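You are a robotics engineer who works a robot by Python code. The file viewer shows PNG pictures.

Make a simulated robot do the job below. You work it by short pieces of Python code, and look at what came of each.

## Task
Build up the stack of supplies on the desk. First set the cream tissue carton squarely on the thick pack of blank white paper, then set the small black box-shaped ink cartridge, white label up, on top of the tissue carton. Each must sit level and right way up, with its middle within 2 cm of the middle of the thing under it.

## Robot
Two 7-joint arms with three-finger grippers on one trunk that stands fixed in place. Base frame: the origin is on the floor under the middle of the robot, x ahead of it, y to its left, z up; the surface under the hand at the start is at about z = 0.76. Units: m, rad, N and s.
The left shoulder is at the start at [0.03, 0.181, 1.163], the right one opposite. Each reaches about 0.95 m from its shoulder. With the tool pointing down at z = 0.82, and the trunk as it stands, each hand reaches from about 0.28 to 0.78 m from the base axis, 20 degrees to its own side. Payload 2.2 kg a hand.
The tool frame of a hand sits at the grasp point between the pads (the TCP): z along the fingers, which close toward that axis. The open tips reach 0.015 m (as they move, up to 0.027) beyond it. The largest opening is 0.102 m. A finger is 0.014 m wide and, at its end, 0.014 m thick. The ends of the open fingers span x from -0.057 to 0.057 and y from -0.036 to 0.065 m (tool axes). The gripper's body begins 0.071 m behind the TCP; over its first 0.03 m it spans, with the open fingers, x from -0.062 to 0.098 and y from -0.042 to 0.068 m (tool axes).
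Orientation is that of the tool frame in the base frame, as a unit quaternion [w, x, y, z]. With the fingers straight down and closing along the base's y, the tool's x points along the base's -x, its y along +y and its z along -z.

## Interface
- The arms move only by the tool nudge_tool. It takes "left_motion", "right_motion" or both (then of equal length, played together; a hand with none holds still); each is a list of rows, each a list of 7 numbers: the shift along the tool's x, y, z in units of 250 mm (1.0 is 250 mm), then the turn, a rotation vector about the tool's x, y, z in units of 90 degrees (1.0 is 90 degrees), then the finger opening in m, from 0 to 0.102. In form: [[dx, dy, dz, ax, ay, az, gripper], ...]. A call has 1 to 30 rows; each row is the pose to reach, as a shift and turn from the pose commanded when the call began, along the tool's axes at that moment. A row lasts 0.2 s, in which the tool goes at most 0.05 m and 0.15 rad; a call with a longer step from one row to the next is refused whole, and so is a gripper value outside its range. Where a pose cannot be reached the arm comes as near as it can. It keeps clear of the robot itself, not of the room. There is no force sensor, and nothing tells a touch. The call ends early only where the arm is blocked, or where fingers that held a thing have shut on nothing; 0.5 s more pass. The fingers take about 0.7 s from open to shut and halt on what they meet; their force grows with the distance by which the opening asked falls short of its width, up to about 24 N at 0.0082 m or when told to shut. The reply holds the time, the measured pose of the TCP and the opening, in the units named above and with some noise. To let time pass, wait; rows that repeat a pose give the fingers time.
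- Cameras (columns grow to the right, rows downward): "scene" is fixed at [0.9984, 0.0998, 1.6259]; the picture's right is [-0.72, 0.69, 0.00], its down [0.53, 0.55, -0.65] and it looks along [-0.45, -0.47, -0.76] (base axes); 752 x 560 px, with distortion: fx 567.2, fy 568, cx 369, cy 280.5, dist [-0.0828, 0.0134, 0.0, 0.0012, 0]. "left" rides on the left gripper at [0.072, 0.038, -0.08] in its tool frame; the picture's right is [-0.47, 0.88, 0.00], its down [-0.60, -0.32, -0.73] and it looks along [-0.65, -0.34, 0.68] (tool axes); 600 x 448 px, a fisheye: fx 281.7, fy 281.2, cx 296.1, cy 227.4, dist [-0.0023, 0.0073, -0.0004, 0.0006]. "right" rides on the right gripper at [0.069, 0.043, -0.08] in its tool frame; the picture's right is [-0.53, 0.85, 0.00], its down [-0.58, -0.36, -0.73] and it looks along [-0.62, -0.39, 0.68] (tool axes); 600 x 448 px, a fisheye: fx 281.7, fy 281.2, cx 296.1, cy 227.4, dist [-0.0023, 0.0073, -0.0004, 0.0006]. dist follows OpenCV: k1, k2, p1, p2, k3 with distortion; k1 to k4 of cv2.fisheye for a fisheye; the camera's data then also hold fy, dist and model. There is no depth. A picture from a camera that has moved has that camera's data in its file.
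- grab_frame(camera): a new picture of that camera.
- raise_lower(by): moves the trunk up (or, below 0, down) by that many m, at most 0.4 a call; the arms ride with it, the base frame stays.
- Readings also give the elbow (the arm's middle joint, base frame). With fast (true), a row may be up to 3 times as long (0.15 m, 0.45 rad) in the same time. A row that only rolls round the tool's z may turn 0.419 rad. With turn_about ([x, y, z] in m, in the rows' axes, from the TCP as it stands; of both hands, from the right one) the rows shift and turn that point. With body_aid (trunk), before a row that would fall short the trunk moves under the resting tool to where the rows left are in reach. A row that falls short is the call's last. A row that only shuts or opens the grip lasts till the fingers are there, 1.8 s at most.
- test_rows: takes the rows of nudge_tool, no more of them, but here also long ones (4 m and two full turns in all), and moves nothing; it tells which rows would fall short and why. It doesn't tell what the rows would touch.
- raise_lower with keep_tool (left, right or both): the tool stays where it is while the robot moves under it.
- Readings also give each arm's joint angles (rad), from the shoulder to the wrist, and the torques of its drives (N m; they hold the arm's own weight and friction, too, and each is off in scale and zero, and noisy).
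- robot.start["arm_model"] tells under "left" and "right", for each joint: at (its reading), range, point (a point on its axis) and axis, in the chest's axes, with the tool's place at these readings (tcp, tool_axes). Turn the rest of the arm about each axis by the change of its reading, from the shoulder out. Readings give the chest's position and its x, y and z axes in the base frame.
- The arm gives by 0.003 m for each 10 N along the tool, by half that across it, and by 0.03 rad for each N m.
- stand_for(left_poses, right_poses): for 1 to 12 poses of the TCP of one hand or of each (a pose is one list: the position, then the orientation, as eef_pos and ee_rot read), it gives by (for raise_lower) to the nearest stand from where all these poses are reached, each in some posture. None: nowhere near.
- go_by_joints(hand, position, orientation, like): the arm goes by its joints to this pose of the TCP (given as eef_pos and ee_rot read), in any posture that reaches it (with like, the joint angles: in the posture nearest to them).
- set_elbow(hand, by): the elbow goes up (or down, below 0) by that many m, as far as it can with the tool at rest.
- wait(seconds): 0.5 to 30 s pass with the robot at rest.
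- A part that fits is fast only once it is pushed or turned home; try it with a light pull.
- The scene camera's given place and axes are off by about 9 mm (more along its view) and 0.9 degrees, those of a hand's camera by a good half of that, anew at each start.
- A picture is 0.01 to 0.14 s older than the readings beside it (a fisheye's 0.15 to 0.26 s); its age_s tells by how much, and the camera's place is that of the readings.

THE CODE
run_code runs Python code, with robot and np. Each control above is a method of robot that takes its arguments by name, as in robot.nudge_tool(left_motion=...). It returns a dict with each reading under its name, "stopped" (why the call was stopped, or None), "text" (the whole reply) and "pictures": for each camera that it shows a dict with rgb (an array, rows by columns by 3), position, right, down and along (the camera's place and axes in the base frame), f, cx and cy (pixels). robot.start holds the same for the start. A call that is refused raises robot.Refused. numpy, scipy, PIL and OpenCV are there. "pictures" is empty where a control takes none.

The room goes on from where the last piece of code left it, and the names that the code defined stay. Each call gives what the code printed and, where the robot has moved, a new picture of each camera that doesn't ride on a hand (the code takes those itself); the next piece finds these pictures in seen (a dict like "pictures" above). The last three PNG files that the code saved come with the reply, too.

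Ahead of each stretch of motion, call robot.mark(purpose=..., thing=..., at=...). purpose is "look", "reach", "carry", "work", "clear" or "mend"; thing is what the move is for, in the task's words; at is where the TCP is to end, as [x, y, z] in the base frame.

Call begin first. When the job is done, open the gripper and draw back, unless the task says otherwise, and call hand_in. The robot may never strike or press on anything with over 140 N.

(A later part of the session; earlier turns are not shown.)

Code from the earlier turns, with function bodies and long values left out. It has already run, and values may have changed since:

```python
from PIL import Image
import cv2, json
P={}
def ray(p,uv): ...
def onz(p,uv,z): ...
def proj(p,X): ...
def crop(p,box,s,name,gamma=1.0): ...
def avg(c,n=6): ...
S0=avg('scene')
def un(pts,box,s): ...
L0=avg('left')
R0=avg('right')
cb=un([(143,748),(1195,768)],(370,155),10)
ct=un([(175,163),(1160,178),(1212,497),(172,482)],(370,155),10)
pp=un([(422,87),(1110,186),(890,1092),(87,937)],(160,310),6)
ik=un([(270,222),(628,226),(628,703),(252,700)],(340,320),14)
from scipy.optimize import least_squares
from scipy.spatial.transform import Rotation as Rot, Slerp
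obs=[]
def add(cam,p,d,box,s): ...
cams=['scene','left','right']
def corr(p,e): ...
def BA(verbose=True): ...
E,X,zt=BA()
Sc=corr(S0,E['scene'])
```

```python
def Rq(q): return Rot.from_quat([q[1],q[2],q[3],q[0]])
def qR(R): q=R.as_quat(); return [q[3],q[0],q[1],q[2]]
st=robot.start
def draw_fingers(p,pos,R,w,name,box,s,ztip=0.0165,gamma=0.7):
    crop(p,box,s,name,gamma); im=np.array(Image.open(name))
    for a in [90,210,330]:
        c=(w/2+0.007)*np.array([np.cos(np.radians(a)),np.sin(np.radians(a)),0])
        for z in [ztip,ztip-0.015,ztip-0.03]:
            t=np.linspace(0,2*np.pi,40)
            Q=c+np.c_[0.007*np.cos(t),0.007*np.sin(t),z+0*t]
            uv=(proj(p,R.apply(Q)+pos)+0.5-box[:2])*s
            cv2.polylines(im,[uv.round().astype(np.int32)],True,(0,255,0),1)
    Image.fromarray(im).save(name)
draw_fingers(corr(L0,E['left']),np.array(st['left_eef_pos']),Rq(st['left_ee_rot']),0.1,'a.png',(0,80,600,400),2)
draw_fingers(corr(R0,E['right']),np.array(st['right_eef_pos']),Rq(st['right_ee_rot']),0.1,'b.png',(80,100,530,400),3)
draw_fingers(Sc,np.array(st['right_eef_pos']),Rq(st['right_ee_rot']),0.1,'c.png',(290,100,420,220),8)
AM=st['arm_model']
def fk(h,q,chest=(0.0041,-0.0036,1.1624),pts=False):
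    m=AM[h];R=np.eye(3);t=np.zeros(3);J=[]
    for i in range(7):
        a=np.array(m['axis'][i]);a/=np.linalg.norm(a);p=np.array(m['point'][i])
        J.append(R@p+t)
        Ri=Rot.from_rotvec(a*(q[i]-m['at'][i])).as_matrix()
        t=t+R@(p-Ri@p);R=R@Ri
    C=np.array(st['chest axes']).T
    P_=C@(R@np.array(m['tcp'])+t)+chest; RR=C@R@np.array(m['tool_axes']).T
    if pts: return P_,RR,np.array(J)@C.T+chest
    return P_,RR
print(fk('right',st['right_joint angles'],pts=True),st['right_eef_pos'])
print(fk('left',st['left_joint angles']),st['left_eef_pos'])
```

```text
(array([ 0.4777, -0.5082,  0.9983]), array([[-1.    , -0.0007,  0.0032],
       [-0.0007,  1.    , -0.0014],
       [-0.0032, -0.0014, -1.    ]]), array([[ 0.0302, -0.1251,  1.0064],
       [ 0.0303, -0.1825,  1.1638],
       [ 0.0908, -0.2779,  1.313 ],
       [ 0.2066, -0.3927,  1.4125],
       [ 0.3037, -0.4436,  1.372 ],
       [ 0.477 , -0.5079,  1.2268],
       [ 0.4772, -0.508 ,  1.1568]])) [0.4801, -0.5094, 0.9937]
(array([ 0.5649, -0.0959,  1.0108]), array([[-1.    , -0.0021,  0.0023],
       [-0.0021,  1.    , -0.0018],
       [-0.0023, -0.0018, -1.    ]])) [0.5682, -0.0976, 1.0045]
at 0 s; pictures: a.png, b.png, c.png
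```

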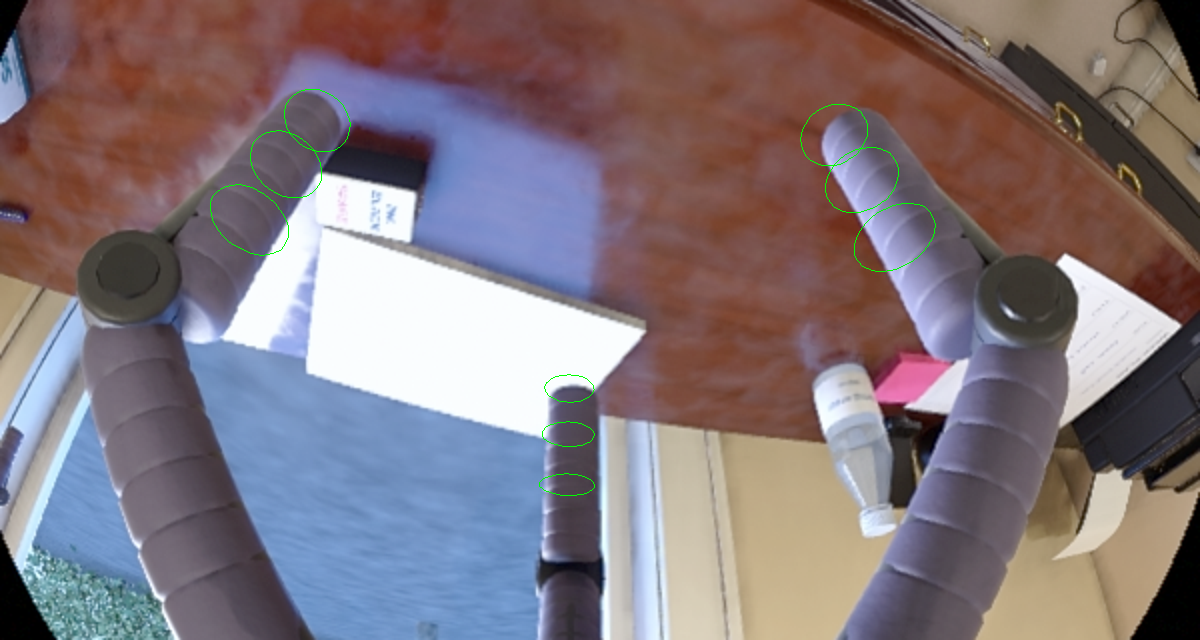

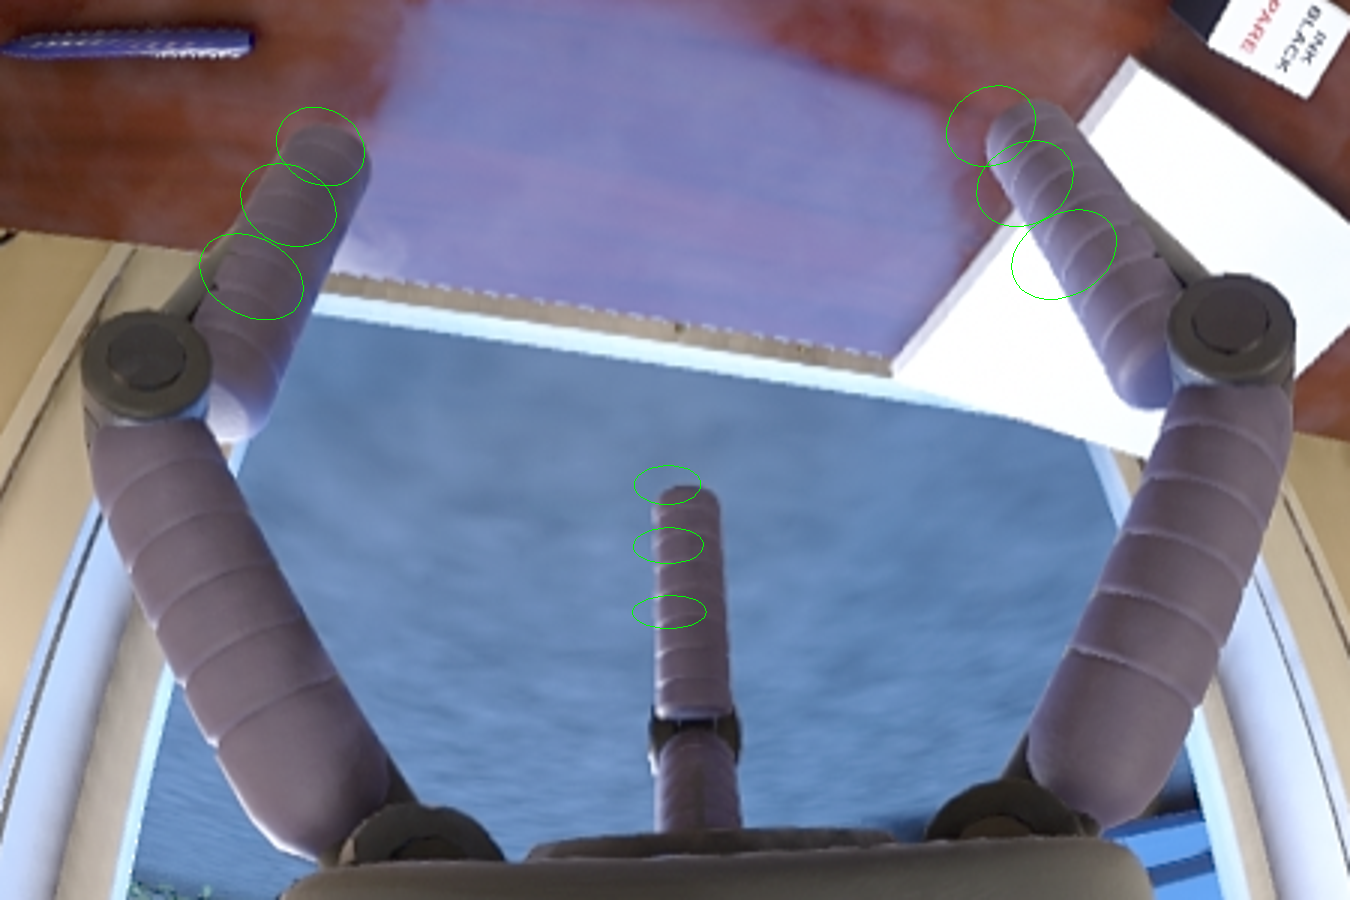

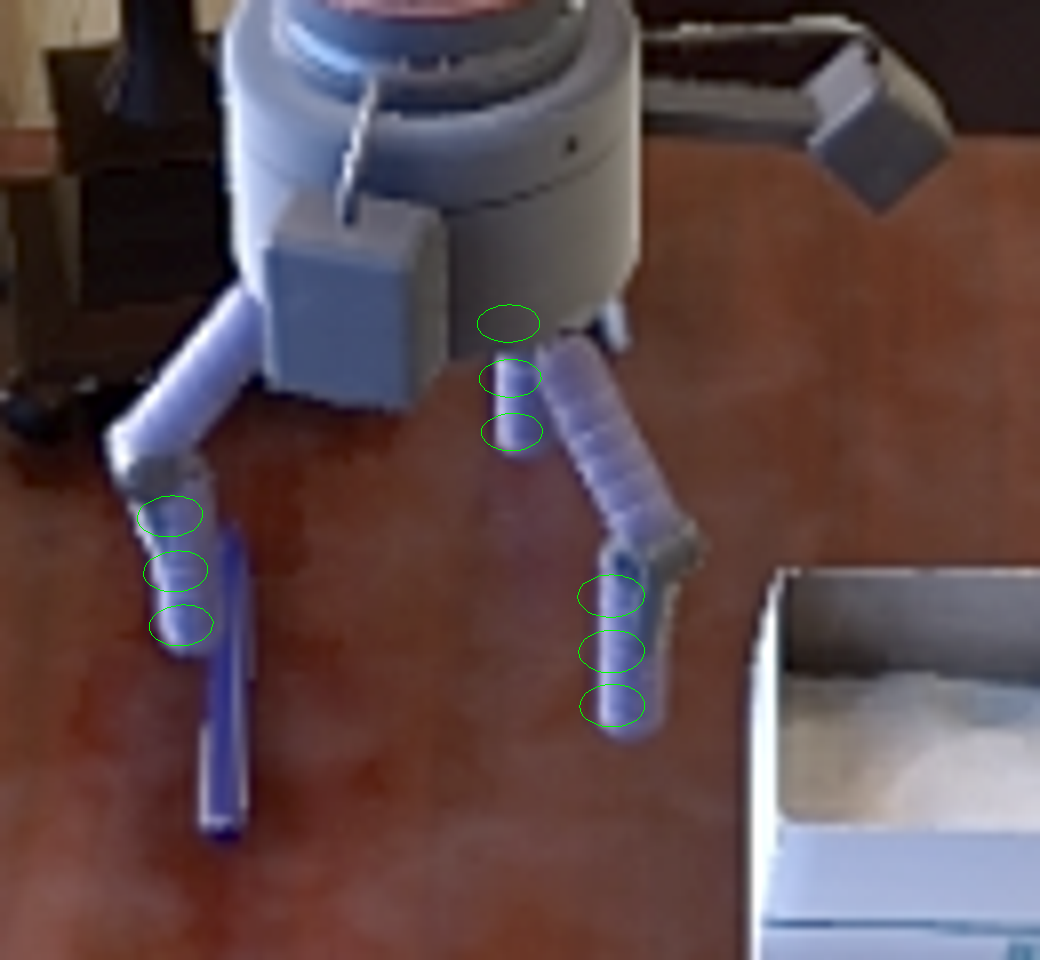

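```python
def dirv(d): return np.array([np.cos(np.radians(d)),np.sin(np.radians(d)),0.])
def toolR(a,tilt,lean=0,roll=0):
    # tool x along heading a; fingers tilted toward +a by tilt; lean: fingers tip toward tool +y side
    x=dirv(a);z=np.array([0,0,-1.]);y=np.cross(z,x)
    R=Rot.from_matrix(np.stack([x,y,z],1))
    return R*Rot.from_euler('x',-lean,degrees=True)*Rot.from_euler('y',tilt,degrees=True)*Rot.from_euler('z',roll,degrees=True)
PC=np.array([0.805,-0.357,0])
sh=np.array([0.0303,-0.1825,1.1638])
for side,nm in [(-1,'near'),(1,'far')]:
  for lean in [0,10]:
    for tilt in [15,20,25,30,35,40,45]:
        R=toolR(36.6,tilt,side*lean)
        p=PC+side*0.054*dirv(36.6-90)+[0,0,0.84]
        w=p-0.228*R.apply([0,0,1])
        r=robot.stand_for(right_poses=[list(p)+qR(R),list(p+[0,0,0.06])+qR(R)])
        print(nm,lean,tilt,round(np.linalg.norm((w-sh)[:2]),3),round(np.linalg.norm(w-sh),3),r['text'][:150].replace('\n',' | '))
```

```text
near 0 15 0.715 0.722 by: None
near 0 20 0.703 0.711 by: None
near 0 25 0.691 0.701 by: None
near 0 30 0.681 0.692 by: -0.1
near 0 35 0.671 0.685 by: -0.1
near 0 40 0.662 0.679 by: -0.1
near 0 45 0.654 0.674 by: -0.1
near 10 15 0.744 0.752 by: None
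near 10 20 0.732 0.741 by: None
near 10 25 0.72 0.73 by: None
near 10 30 0.709 0.72 by: None
near 10 35 0.698 0.712 by: None
near 10 40 0.687 0.704 by: None
near 10 45 0.677 0.697 by: -0.1
far 0 15 0.801 0.807 by: None
far 0 20 0.79 0.797 by: None
far 0 25 0.78 0.789 by: None
far 0 30 0.77 0.781 by: None
far 0 35 0.762 0.774 by: None
far 0 40 0.754 0.768 by: None
far 0 45 0.747 0.764 by: None
far 10 15 0.77 0.777 by: None
far 10 20 0.759 0.768 by: None
far 10 25 0.75 0.759 by: None
far 10 30 0.741 0.753 by: None
far 10 35 0.734 0.747 by: None
far 10 40 0.728 0.743 by: None
far 10 45 0.722 0.741 by: None
at 0 s; pictures: scene
```

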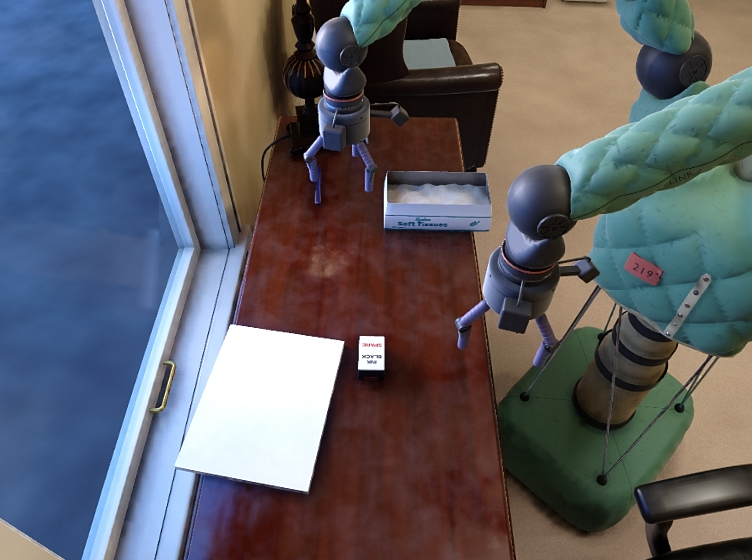

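```python
from scipy.optimize import minimize
rng=np.array(AM['right']['range'])
for dz in [-0.25,-0.2,-0.15,-0.1,-0.05,0,0.05]:
    best=None
    for k in range(5):
        q0=np.array([0,0.5,0.1,0.3])+np.random.randn(4)*0.3
        f=lambda q: fk('right',np.r_[q,0,0,0],pts=True)[2][5]-sh
        s=minimize(lambda q:-f(q)@dirv(-23),q0,bounds=rng[:4],constraints=[dict(type='eq',fun=lambda q:[f(q)[2]-dz,f(q)@dirv(67)])])
        if s.success and(best is None or s.fun<best.fun):best=s
    print(dz,-best.fun,best.x)
print('lamp',onz(Sc,[(305,135),(290,150),(325,150)],0.76),'pen',onz(Sc,[(318,167),(317,203)],0.765))
print('desk',onz(Sc,[(280,117),(456,118),(513,559),(185,559)],0.76))
cmd={'right':(np.array(st['right_eef_pos']),Rq([0,0,1,0]))}
def mkrows(poses,h='right'):
    p0,R0_=cmd[h]
    return [list(R0_.inv().apply(p-p0)/0.25)+list((R0_.inv()*R).as_rotvec()/(np.pi/2))+[float(g)] for p,R,g in poses]
for tilt in [25,30,35,40,45]:
    R=toolR(36.6,tilt,-10); p=PC+0.054*dirv(126.6)+[0,0,0.84]
    Rp=toolR(135,tilt,-10); pk=np.array([0.218,-0.508,0.83])
    r=robot.test_rows(right_motion=mkrows([(pk+[0,0,0.08],Rp,0.05),(pk,Rp,0.05),(pk+[0,0,0.06],Rp,0),(np.array([0.5,-0.45,0.9]),toolR(85,tilt,-10),0),(p+[0,0,0.05],R,0),(p,R,0)]))
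    print(tilt,r['text'])
```

```text
-0.25 0.6814629376235806 [ 0.492   1.7694 -0.2004  0.3104]
-0.2 0.6977713220352696 [ 0.4684  1.7011 -0.2011  0.3106]
-0.15 0.7101961222546641 [ 0.4458  1.6337 -0.2001  0.3092]
-0.1 0.7189382895462032 [ 0.4237  1.5671 -0.2004  0.3102]
-0.05 0.7241314168169055 [ 0.4018  1.5017 -0.2011  0.3106]
0 0.7258516005428929 [ 0.3798  1.4366 -0.2013  0.3104]
0.05 0.724123630661456 [ 0.3575  1.3711 -0.2011  0.3106]
lamp [[ 0.2758 -0.8952  0.76  ]
 [ 0.3425 -0.8725  0.76  ]
 [ 0.2802 -0.8118  0.76  ]] pen [[ 0.3398 -0.7677  0.765 ]
 [ 0.424  -0.6717  0.765 ]]
desk [[ 0.2719 -1.0046  0.76  ]
 [-0.061  -0.6782  0.76  ]
 [ 0.7046  0.086   0.76  ]
 [ 1.0441 -0.2362  0.76  ]]
25 right hand would fall short: row 6 (row 6: the arm is stretched; short by 0.018 m and 0.0 rad; the last pose is in reach with the trunk moved by -0.05 m; with body_aid the robot looks for a place from which the rows are in reach)
30 every row is in reach
35 every row is in reach
40 every row is in reach
45 every row is in reach
at 0 s; pictures: scene
```

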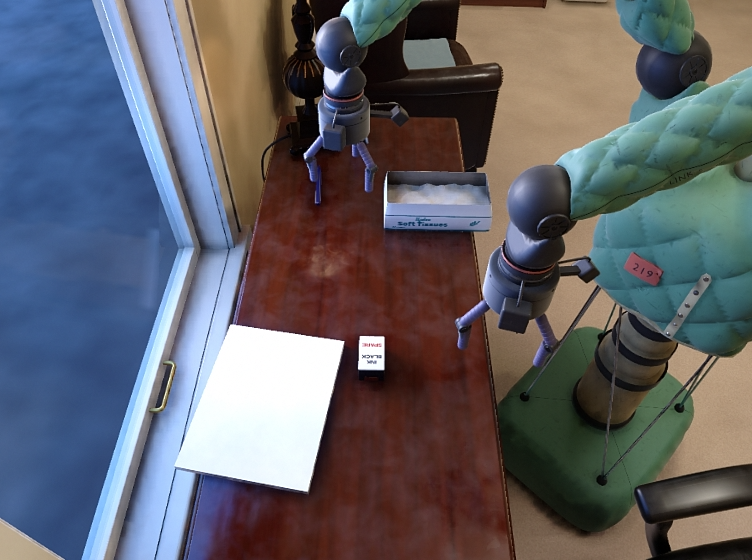

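```python
from scipy.interpolate import PchipInterpolator
grip={'right':0.1}
def path(wps,h='right',vl=0.04,vr=0.125,nmin=2):
    p0,R0_=cmd[h]; W=[(p0,R0_,grip[h])]+[(np.array(p,float),R,g) for p,R,g in wps]
    d=[max(np.linalg.norm(b[0]-a[0])/vl,(a[1].inv()*b[1]).magnitude()/vr,1e-3) for a,b in zip(W,W[1:])]
    s=np.r_[0,np.cumsum(d)]
    fp=PchipInterpolator(s,np.array([w[0] for w in W])); fR=Slerp(s,Rot.concatenate([w[1] for w in W]))
    n=max(nmin,int(np.ceil(s[-1])))
    while True:
        v=np.minimum(1,np.minimum((np.arange(n)+1)/2.5,(n-np.arange(n))/3.0)); u=np.clip(np.cumsum(v)/v.sum()*s[-1],0,s[-1])
        out=[(fp(t),fR(t),np.interp(t,s,[w[2] for w in W])) for t in u]
        A=[W[0]]+out
        if all(np.linalg.norm(b[0]-a[0])<=min(0.049,vl*1.15) and (a[1].inv()*b[1]).magnitude()<=min(0.147,vr*1.15) for a,b in zip(A,A[1:])): return out
        n+=1
log=[]
def go(poses,h='right',**kw):
    r=robot.nudge_tool(**{h+'_motion':mkrows(poses,h)},**kw)
    cmd[h]=(np.array(poses[-1][0]),poses[-1][1]); grip[h]=poses[-1][2]; log.append(r)
    print('rows',len(poses),'stopped:',r['stopped'],'t',r['t'])
    print('pos',r[h+'_eef_pos'],'err',np.array(r[h+'_eef_pos'])-cmd[h][0],'rot err',(Rq(r[h+'_ee_rot'])*cmd[h][1].inv()).as_rotvec(),'w',r[h+'_gripper_width'])
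    print('q',r[h+'_joint angles'],'tau',r[h+'_joint torques'],'elbow',r[h+'_elbow'],'chest',r['chest position'])
    if r['stopped']: print(r['text'])
    return r
Rp=toolR(135,35,-8)
hv=np.array([0.218,-0.508,0.94])+0.02*dirv(315)+0.015*dirv(45)
ps=path([(hv,Rp,0.05)])
print(robot.test_rows(right_motion=mkrows(ps))['text'])
robot.mark(purpose='reach',thing='cream tissue carton',at=list(hv))
r=go(ps)
R1=avg('right');crop(R1,(0,0,600,448),2,'a.png',0.85)
```

```text
every row is in reach
rows 9 stopped: None t 3.0
pos [0.2434, -0.5085, 0.9423] err [0.0007 0.003  0.0023] rot err [-0.0017  0.0016  0.0017] w 0.0477
q [0.878, 0.37, 0.293, 1.606, -0.386, 1.255, 0.234] tau [-4.52, -18.19, -17.56, -3.23, -0.02, 0.76, -0.14] elbow [0.1675, -0.4383, 1.3862] chest [0.003, -0.0022, 1.1609]
at 3 s; pictures: scene, a.png
```

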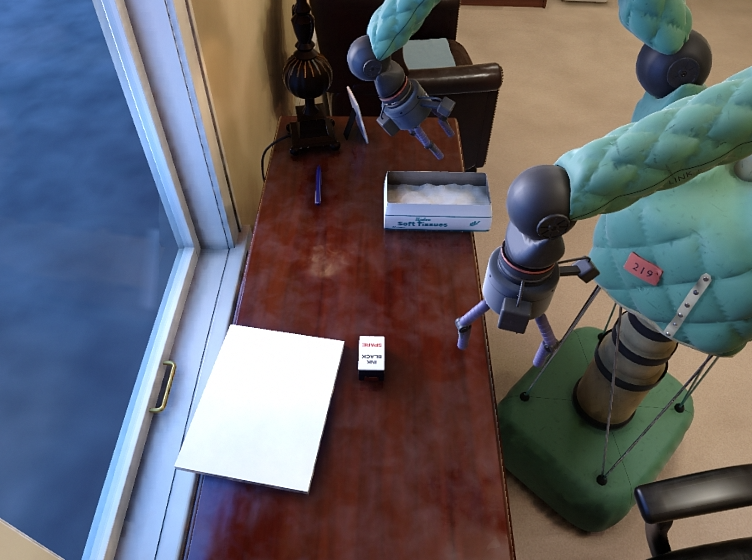

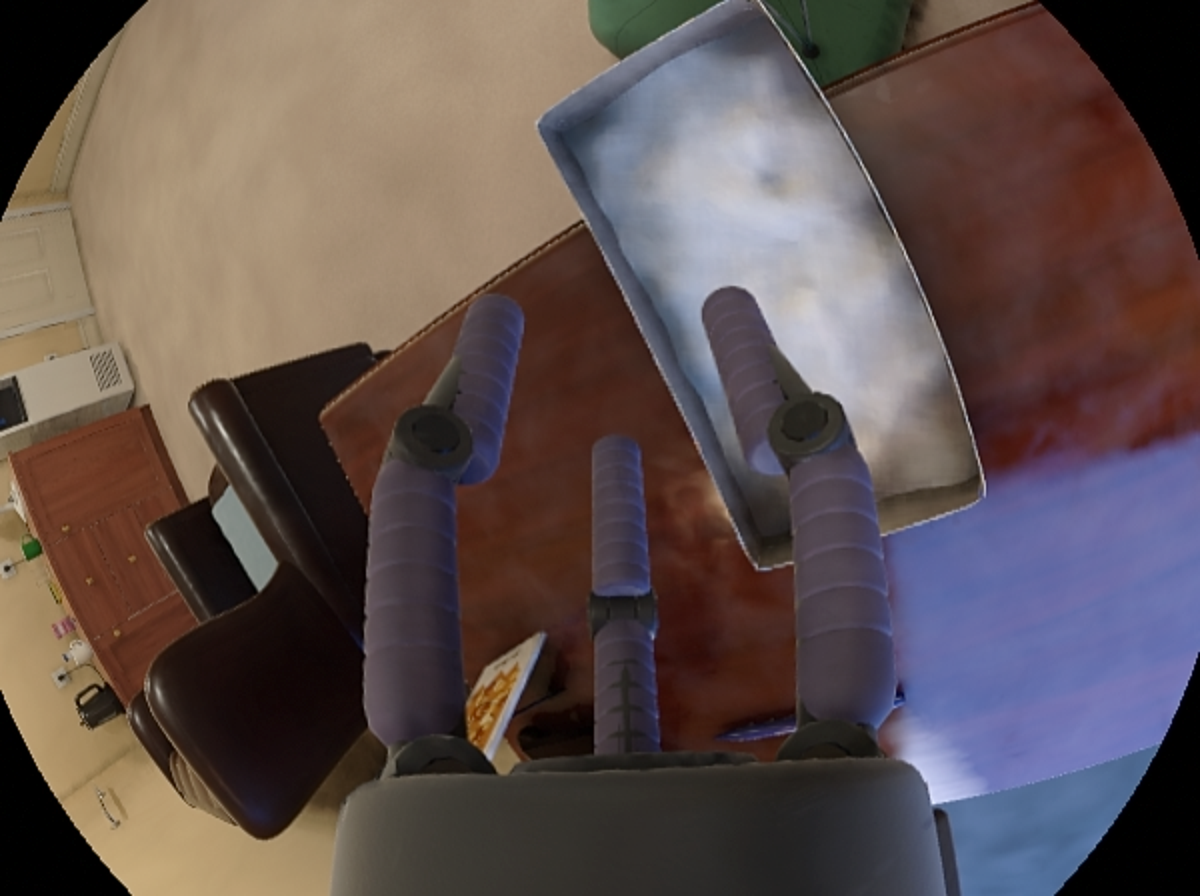

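```python
S1=avg('scene')
crop(R1,(255,0,435,130),7,'a.png',0.7)
crop(R1,(335,170,515,300),7,'b.png',0.6)
crop(S1,(375,90,500,240),8,'c.png',0.7)
print([robot.grab_frame(camera='right')['pictures']['right']['position'] for _ in range(5)])
print(robot.grab_frame(camera='right').keys())
```

```text
[array([ 0.2752, -0.4621,  1.0388]), array([ 0.2752, -0.4621,  1.0388]), array([ 0.2752, -0.4621,  1.0388]), array([ 0.2752, -0.4621,  1.0388]), array([ 0.2752, -0.4621,  1.0388])]
dict_keys(['stopped', 'text', 'taken', 'pictures'])
at 3 s; pictures: a.png, b.png, c.png
```

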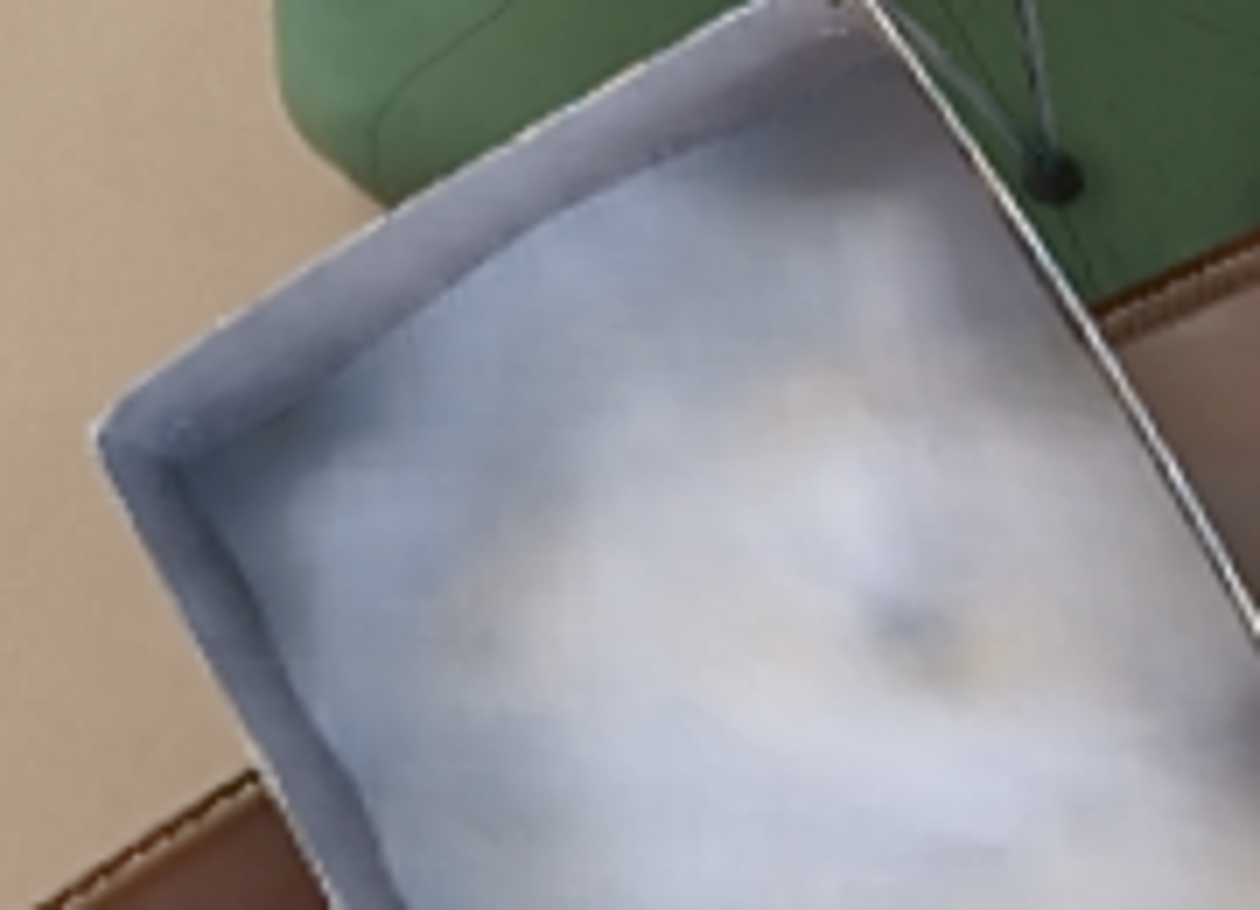

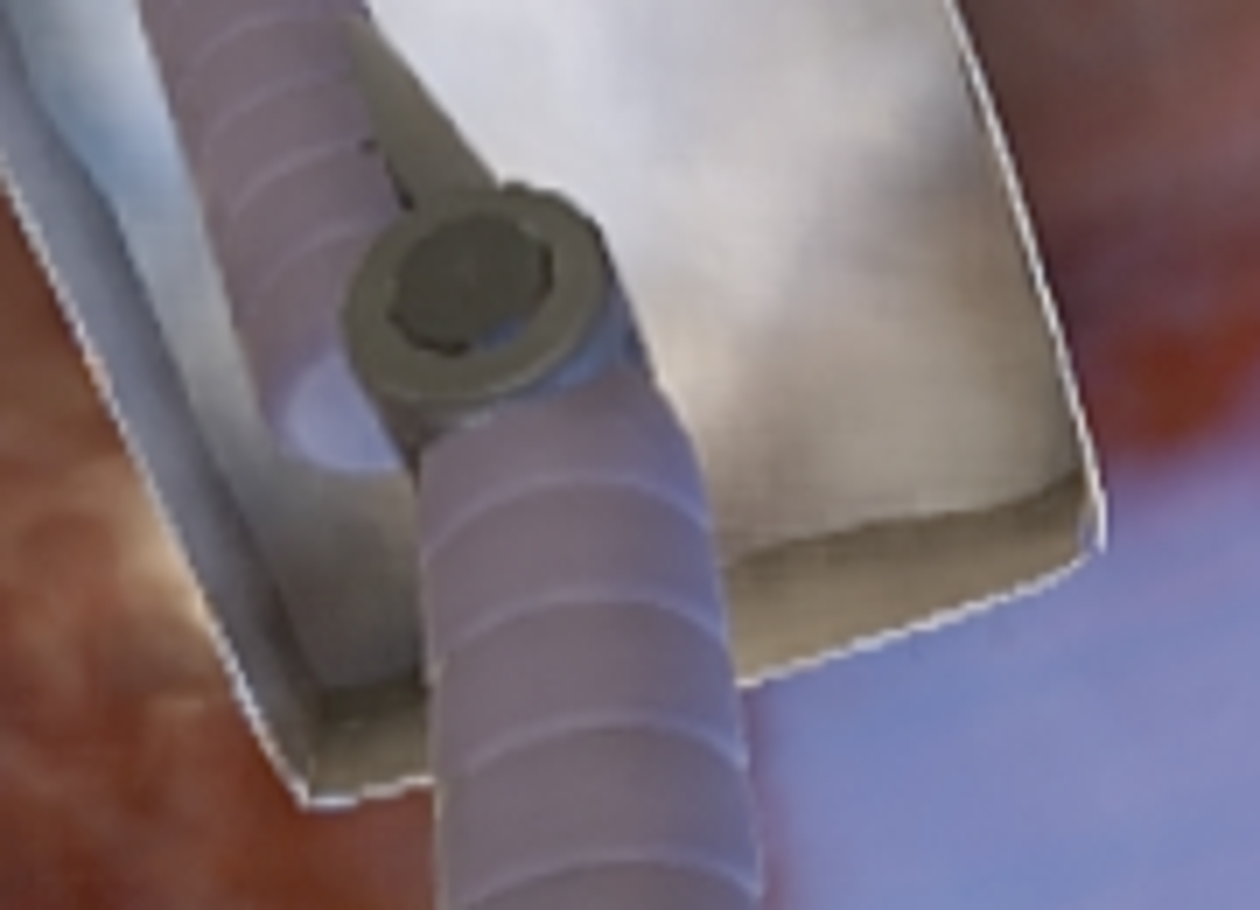

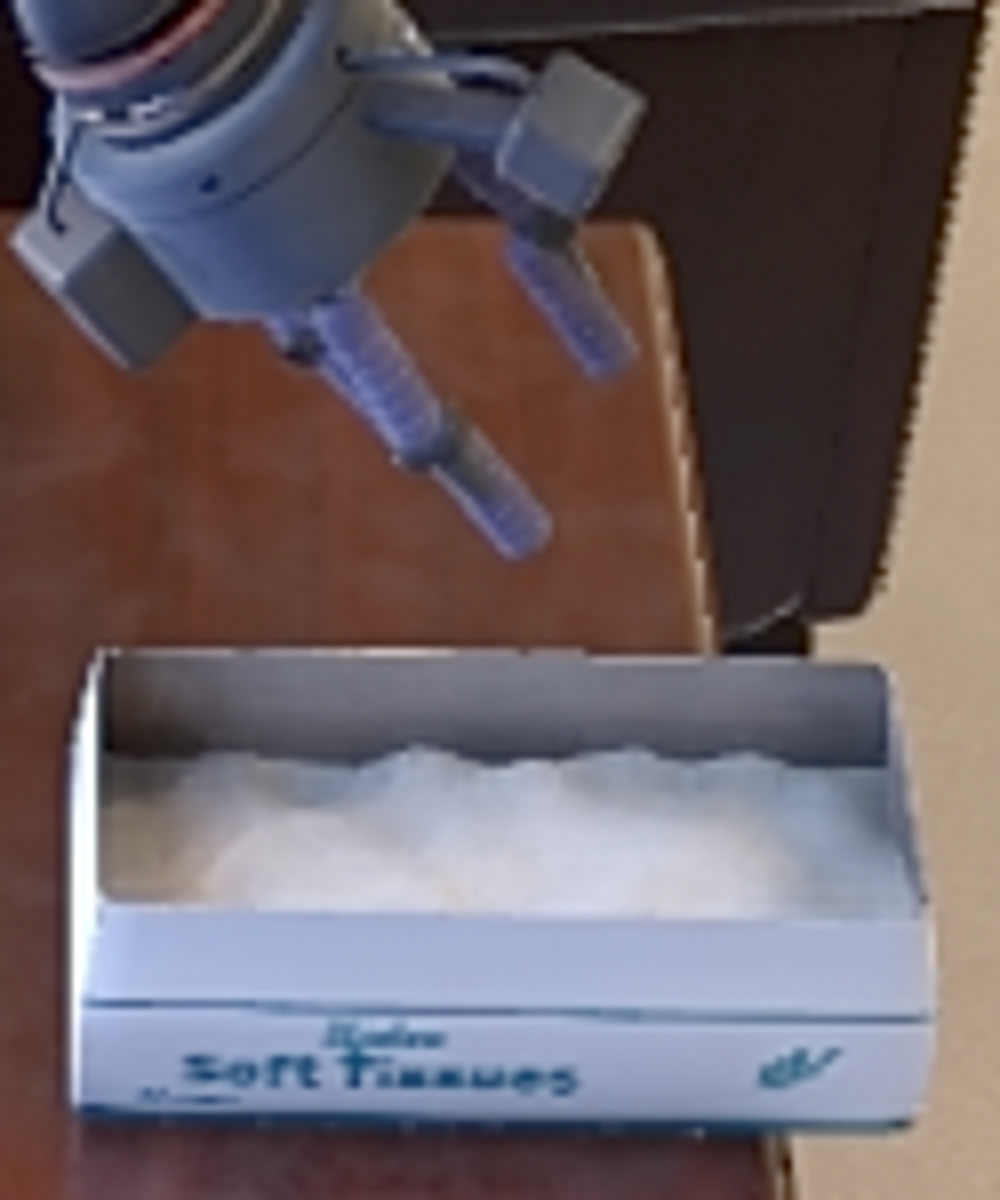

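```python
add('scene',S0,dict(ct0=(173,163),ct1=(1162,178),ct2=(1212,497),ct3=(172,482),cb2=(1195,768)),(370,155),10)
add('right',R1,dict(ct1=(85,425),ct2=(835,-45)),(255,0),7)
add('right',R1,dict(ct0=(308,812),ct3=(1110,556)),(335,170),7)
tips=[] # cam,pic,key,finger angle,uv
states={'R0':(np.array(st['right_eef_pos']),Rq(st['right_ee_rot']),0.1),'L0':(np.array(st['left_eef_pos']),Rq(st['left_ee_rot']),0.1),'R1':(np.array(r['right_eef_pos']),Rq(r['right_ee_rot']),0.048)}
R0['key']='R0';L0['key']='L0';R1['key']='R1'
def addt(cam,p,key,d,box,s):
    for a,uv in d.items(): tips.append((cam,p,key,a,un([uv],box,s)[0]))
addt('left',L0,'L0',{330:(309,282),90:(857,301),210:(574,566)},(0,0),2)
addt('right',R0,'R0',{330:(327,167),90:(1032,144),210:(686,512)},(80,100),3)
addt('right',R1,'R1',{330:(495,320),90:(730,313),210:(616,455)},(0,0),2)
addt('scene',S0,'R0',{210:(186,628),90:(630,712),330:(520,430)},(290,100),8)
addt('scene',S0,'L0',{210:(135,868),90:(590,970)},(440,200),6)
addt('scene',S1,'R1',{90:(517,527),330:(605,347)},(375,90),8)
def ztip(w): return 0.027-(0.0515-np.sqrt(0.0515**2-(w/2-0.018)**2))
def BA(verbose=True,skip=()):
    names=sorted({o[2] for o in obs}); keys=list(states)
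    X0=[]
    for n in names:
        o=[o for o in obs if o[2]==n][0]; X0.append(onz(o[1],[o[3]],0.79)[0])
    nk=6*len(keys)
    def unpack(v):
        return {c:v[6*i:6*i+6] for i,c in enumerate(cams)},v[18],dict(zip(keys,v[19:19+nk].reshape(-1,6))),dict(zip(names,v[19+nk:].reshape(-1,3)))
    def res(v):
        E,zt,D,X=unpack(v); r=[]; cache={}
        def cc(c,p):
            if id(p) not in cache: cache[id(p)]=camfix(c,p,E,D)
            return cache[id(p)]
        for c,p,n,uv in obs: r+=list((proj(cc(c,p),X[n])[0]-uv)/0.6)
        for c,p,k,a,uv in tips:
            pos,R,w=states[k]; R=Rot.from_rotvec(D[k][3:])*R
            Q=pos+D[k][:3]+R.apply((w/2+0.007)*dirv(a)+[0,0,ztip(w)-0.004])
            r+=list((proj(cc(c,p),Q)[0]-uv)/(0.8 if c=='scene' else 2.0))
        for c in cams:
            s=1 if c=='scene' else 0.7
            r+=list(E[c][:3]/(np.array([.005,.005,.01])*s))+list(E[c][3:]/(0.009*s))
        for k in keys: r+=list(D[k][:3]/0.001)+list(D[k][3:]/0.002)
        r.append((zt-0.76)/0.004)
        for n in names:
            if n[1]=='b' and n[0] in 'ipc':
                r.append((X[n][2]-zt)/0.0007)
                t=n[0]+n[2:]
                if t in X and n[0] in 'ip': r+=list((X[n][:2]-X[t][:2])/0.001)
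        for g in ['p','i','ct','dt']:
            zs=np.array([X[g+str(k)][2] for k in range(4) if g+str(k) in X])
            if len(zs): r+=list((zs-zs.mean())/0.0003)
        return np.array(r)
    s=least_squares(res,np.r_[np.zeros(18),0.76,np.zeros(nk),np.ravel(X0)],x_scale=0.01)
    E,zt,D,X=unpack(s.x)
    if verbose:
        print('cost',s.cost,'zt',zt);print(E);print(D)
        for n in names: print(n,X[n])
        al=[(o[0],o[2]) for o in obs]+[(t[0],t[2],t[3]) for t in tips]
        print([(o,np.round(s.fun[2*i:2*i+2],1)) for i,o in enumerate(al) if np.abs(s.fun[2*i:2*i+2]).max()>1.6])
    return E,D,X,zt
def camfix(c,p,E,D):
    q=dict(p)
    if p.get('key') in D:
        d=D[p['key']];Rd=Rot.from_rotvec(d[3:]);o=states[p['key']][0]
        q['position']=o+d[:3]+Rd.apply(p['position']-o)
        for k in ['right','down','along']: q[k]=Rd.apply(p[k])
    return corr(q,E[c])
E,D,X,zt=BA()
for g in ['p','i','ct']:
    q=np.array([X[g+str(k)] for k in range(4)]);d=np.roll(q,-1,0)-q;print(g,q.mean(0),np.linalg.norm(d,axis=1),np.degrees(np.arctan2(d[:,1],d[:,0])))
Sc=camfix('scene',S0,E,D);R1c=camfix('right',R1,E,D)
```

```text
cost 31.31717844615561 zt 0.7613661477281599
{'scene': array([-0.0045,  0.0033,  0.0093,  0.0035,  0.0005, -0.0001]), 'left': array([0.0021, 0.0002, 0.0125, 0.0026, 0.001 , 0.0011]), 'right': array([-0.0051, -0.0002, -0.0089, -0.0103, -0.0004, -0.0002])}
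{'R0': array([-0.0001,  0.    ,  0.0001, -0.001 , -0.001 ,  0.0006]), 'L0': array([-0.0005, -0.0002,  0.0007,  0.0002, -0.    , -0.0001]), 'R1': array([ 0.0004,  0.0002, -0.0007,  0.    , -0.0001, -0.0004])}
cb2 [ 0.2094 -0.3573  0.7614]
cb3 [ 0.3699 -0.5175  0.7614]
ct0 [ 0.2912 -0.5916  0.8348]
ct1 [ 0.136  -0.4393  0.8347]
ct2 [ 0.2102 -0.365   0.8348]
ct3 [ 0.3633 -0.5178  0.8347]
i0 [ 0.6135 -0.3337  0.796 ]
i1 [ 0.5826 -0.3024  0.7961]
i2 [ 0.6312 -0.2535  0.796 ]
i3 [ 0.6633 -0.285   0.7961]
ib0 [ 0.6136 -0.3329  0.7616]
ib1 [ 0.5833 -0.3022  0.7616]
ib2 [ 0.6314 -0.2538  0.7616]
ib3 [ 0.6626 -0.2846  0.7614]
p0 [ 0.757  -0.5291  0.7708]
p1 [ 0.6294 -0.3573  0.7709]
p2 [ 0.8524 -0.1916  0.7708]
p3 [ 0.9803 -0.3652  0.7708]
pb0 [ 0.7567 -0.529   0.7612]
pb1 [ 0.6292 -0.3575  0.7613]
pb2 [ 0.8518 -0.1914  0.761 ]
[(('scene', 'p0'), array([1.6, 0.5])), (('right', 'p0'), array([-0.9,  1.7])), (('right', 'R0', 330), array([-1.8,  0.2])), (('right', 'R0', 90), array([-1.8,  0.5]))]
p [ 0.8048 -0.3608  0.7708] [0.214  0.2779 0.2156 0.277 ] [ 126.6112   36.6108  -53.6341 -143.7278]
i [ 0.6227 -0.2937  0.7961] [0.044  0.0689 0.045  0.0697] [ 134.5861   45.207   -44.4421 -135.6324]
ct [ 0.2502 -0.4784  0.8348] [0.2174 0.1051 0.2163 0.1032] [ 135.5442   45.0611  -44.9535 -134.3029]
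at 3 s; pictures: none, as the robot has not moved
```

```python
CC=np.array([0.2502,-0.4784,0]);ca=135.25;ea=dirv(ca);en=dirv(ca-90)
def onplane(p,uv,p0,n):
    d=ray(p,uv);o=p['position'];return o+d*(((p0-o)@n)/(d@n))[:,None]
def loc(Q): Q=np.atleast_2d(Q)-CC; return np.c_[Q@ea,Q@en,Q[:,2]]
print('base',loc([X['cb2'],X['cb3']]),'rim',loc([X['ct%d'%k] for k in range(4)]))
print('crease',loc(onplane(Sc,un([(152,603),(1222,626)],(370,155),10),CC+0.0572*en,en)))
print('tissue at back wall',loc(onplane(Sc,un([(200,298),(330,290),(470,310),(580,284),(660,305),(710,298),(750,303),(840,286),(920,302),(1100,310)],(370,155),10),CC-0.055*en,en)))
print('from hand',loc(onplane(R1c,un([(180,470),(250,600),(360,790)],(255,0),7),CC-0.055*en,en)),loc(onplane(R1c,un([(110,210),(200,440),(315,690)],(335,170),7),CC-0.055*en,en)))
print('rim back',loc(onz(R1c,un([(0,175),(110,400),(240,690)],(335,170),7),0.8348)),loc(onz(R1c,un([(160,570),(330,900)],(255,0),7),0.8348)))
a=S1['rgb'][165:215,380:495].astype(float); a=np.clip((a-90)/(200-90),0,1)*255
Image.fromarray(a.astype(np.uint8)).resize((1380,600),Image.BICUBIC).save('a.png')
```

```text
base [[ 0.1142  0.0572  0.7614]
 [-0.1125  0.0565  0.7614]] rim [[-0.1088 -0.0516  0.8348]
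 [ 0.1086 -0.0527  0.8347]
 [ 0.1083  0.0524  0.8348]
 [-0.108   0.0516  0.8347]]
crease [[-0.1114  0.0572  0.8049]
 [ 0.1133  0.0572  0.8028]]
tissue at back wall [[-0.1004 -0.055   0.7938]
 [-0.0714 -0.055   0.7966]
 [-0.0397 -0.055   0.7914]
 [-0.0157 -0.055   0.7993]
 [ 0.0027 -0.055   0.7936]
 [ 0.0137 -0.055   0.7959]
 [ 0.0228 -0.055   0.7946]
 [ 0.0424 -0.055   0.7999]
 [ 0.0608 -0.055   0.7957]
 [ 0.1014 -0.055   0.7942]]
from hand [[ 0.1089 -0.055   0.8063]
 [ 0.0866 -0.055   0.8071]
 [ 0.0566 -0.055   0.8044]] [[-0.0337 -0.055   0.802 ]
 [-0.0659 -0.055   0.8074]
 [-0.106  -0.055   0.8049]]
rim back [[-0.0209 -0.054   0.8348]
 [-0.0505 -0.0535  0.8348]
 [-0.0905 -0.0535  0.8348]] [[ 0.0862 -0.0533  0.8348]
 [ 0.0397 -0.0539  0.8348]]
at 3 s; pictures: a.png
```

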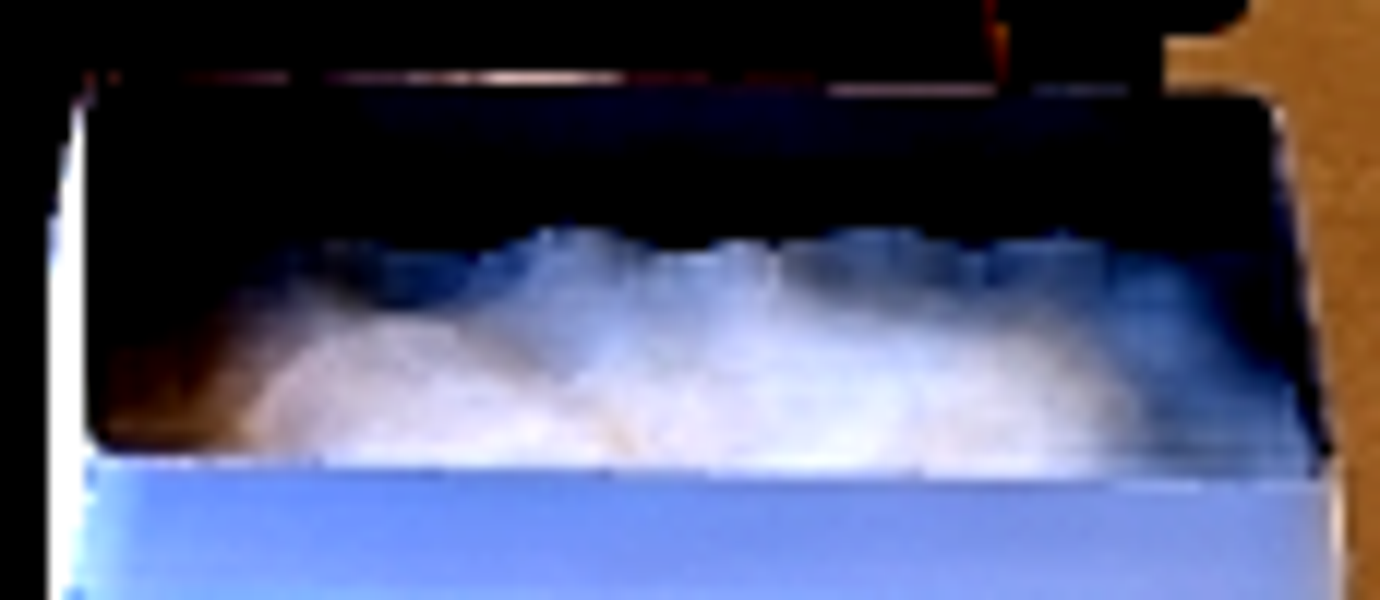

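```python
Rp=toolR(ca,35,-8)
def cpt(a,n,z): return CC+a*ea+n*en+[0,0,z]
off=np.array([0.0005,0.0015,0.001])  # measured minus commanded
p1=cpt(-0.008,-0.054,0.856)-off
robot.mark(purpose='reach',thing='cream tissue carton',at=list(cpt(-0.005,-0.0565,0.831)))
r=go(path([(p1,Rp,0.034)],vl=0.022))
R2=avg('right',3);S2=avg('scene',3)
crop(R2,(0,0,600,448),2,'a.png',0.85);crop(S2,(360,110,510,240),7,'b.png',0.7)
```

```text
rows 6 stopped: None t 4.7
pos [0.217, -0.5229, 0.8579] err [-0.0004  0.001   0.0029] rot err [ 0.0035 -0.0008  0.0021] w 0.0312
q [0.965, 0.506, 0.346, 1.541, -0.445, 1.119, 0.22] tau [-4.73, -18.95, -17.14, -3.15, -0.15, 0.63, 0.1] elbow [0.1765, -0.4653, 1.3334] chest [0.003, -0.0024, 1.1609]
at 5 s; pictures: scene, a.png, b.png
```

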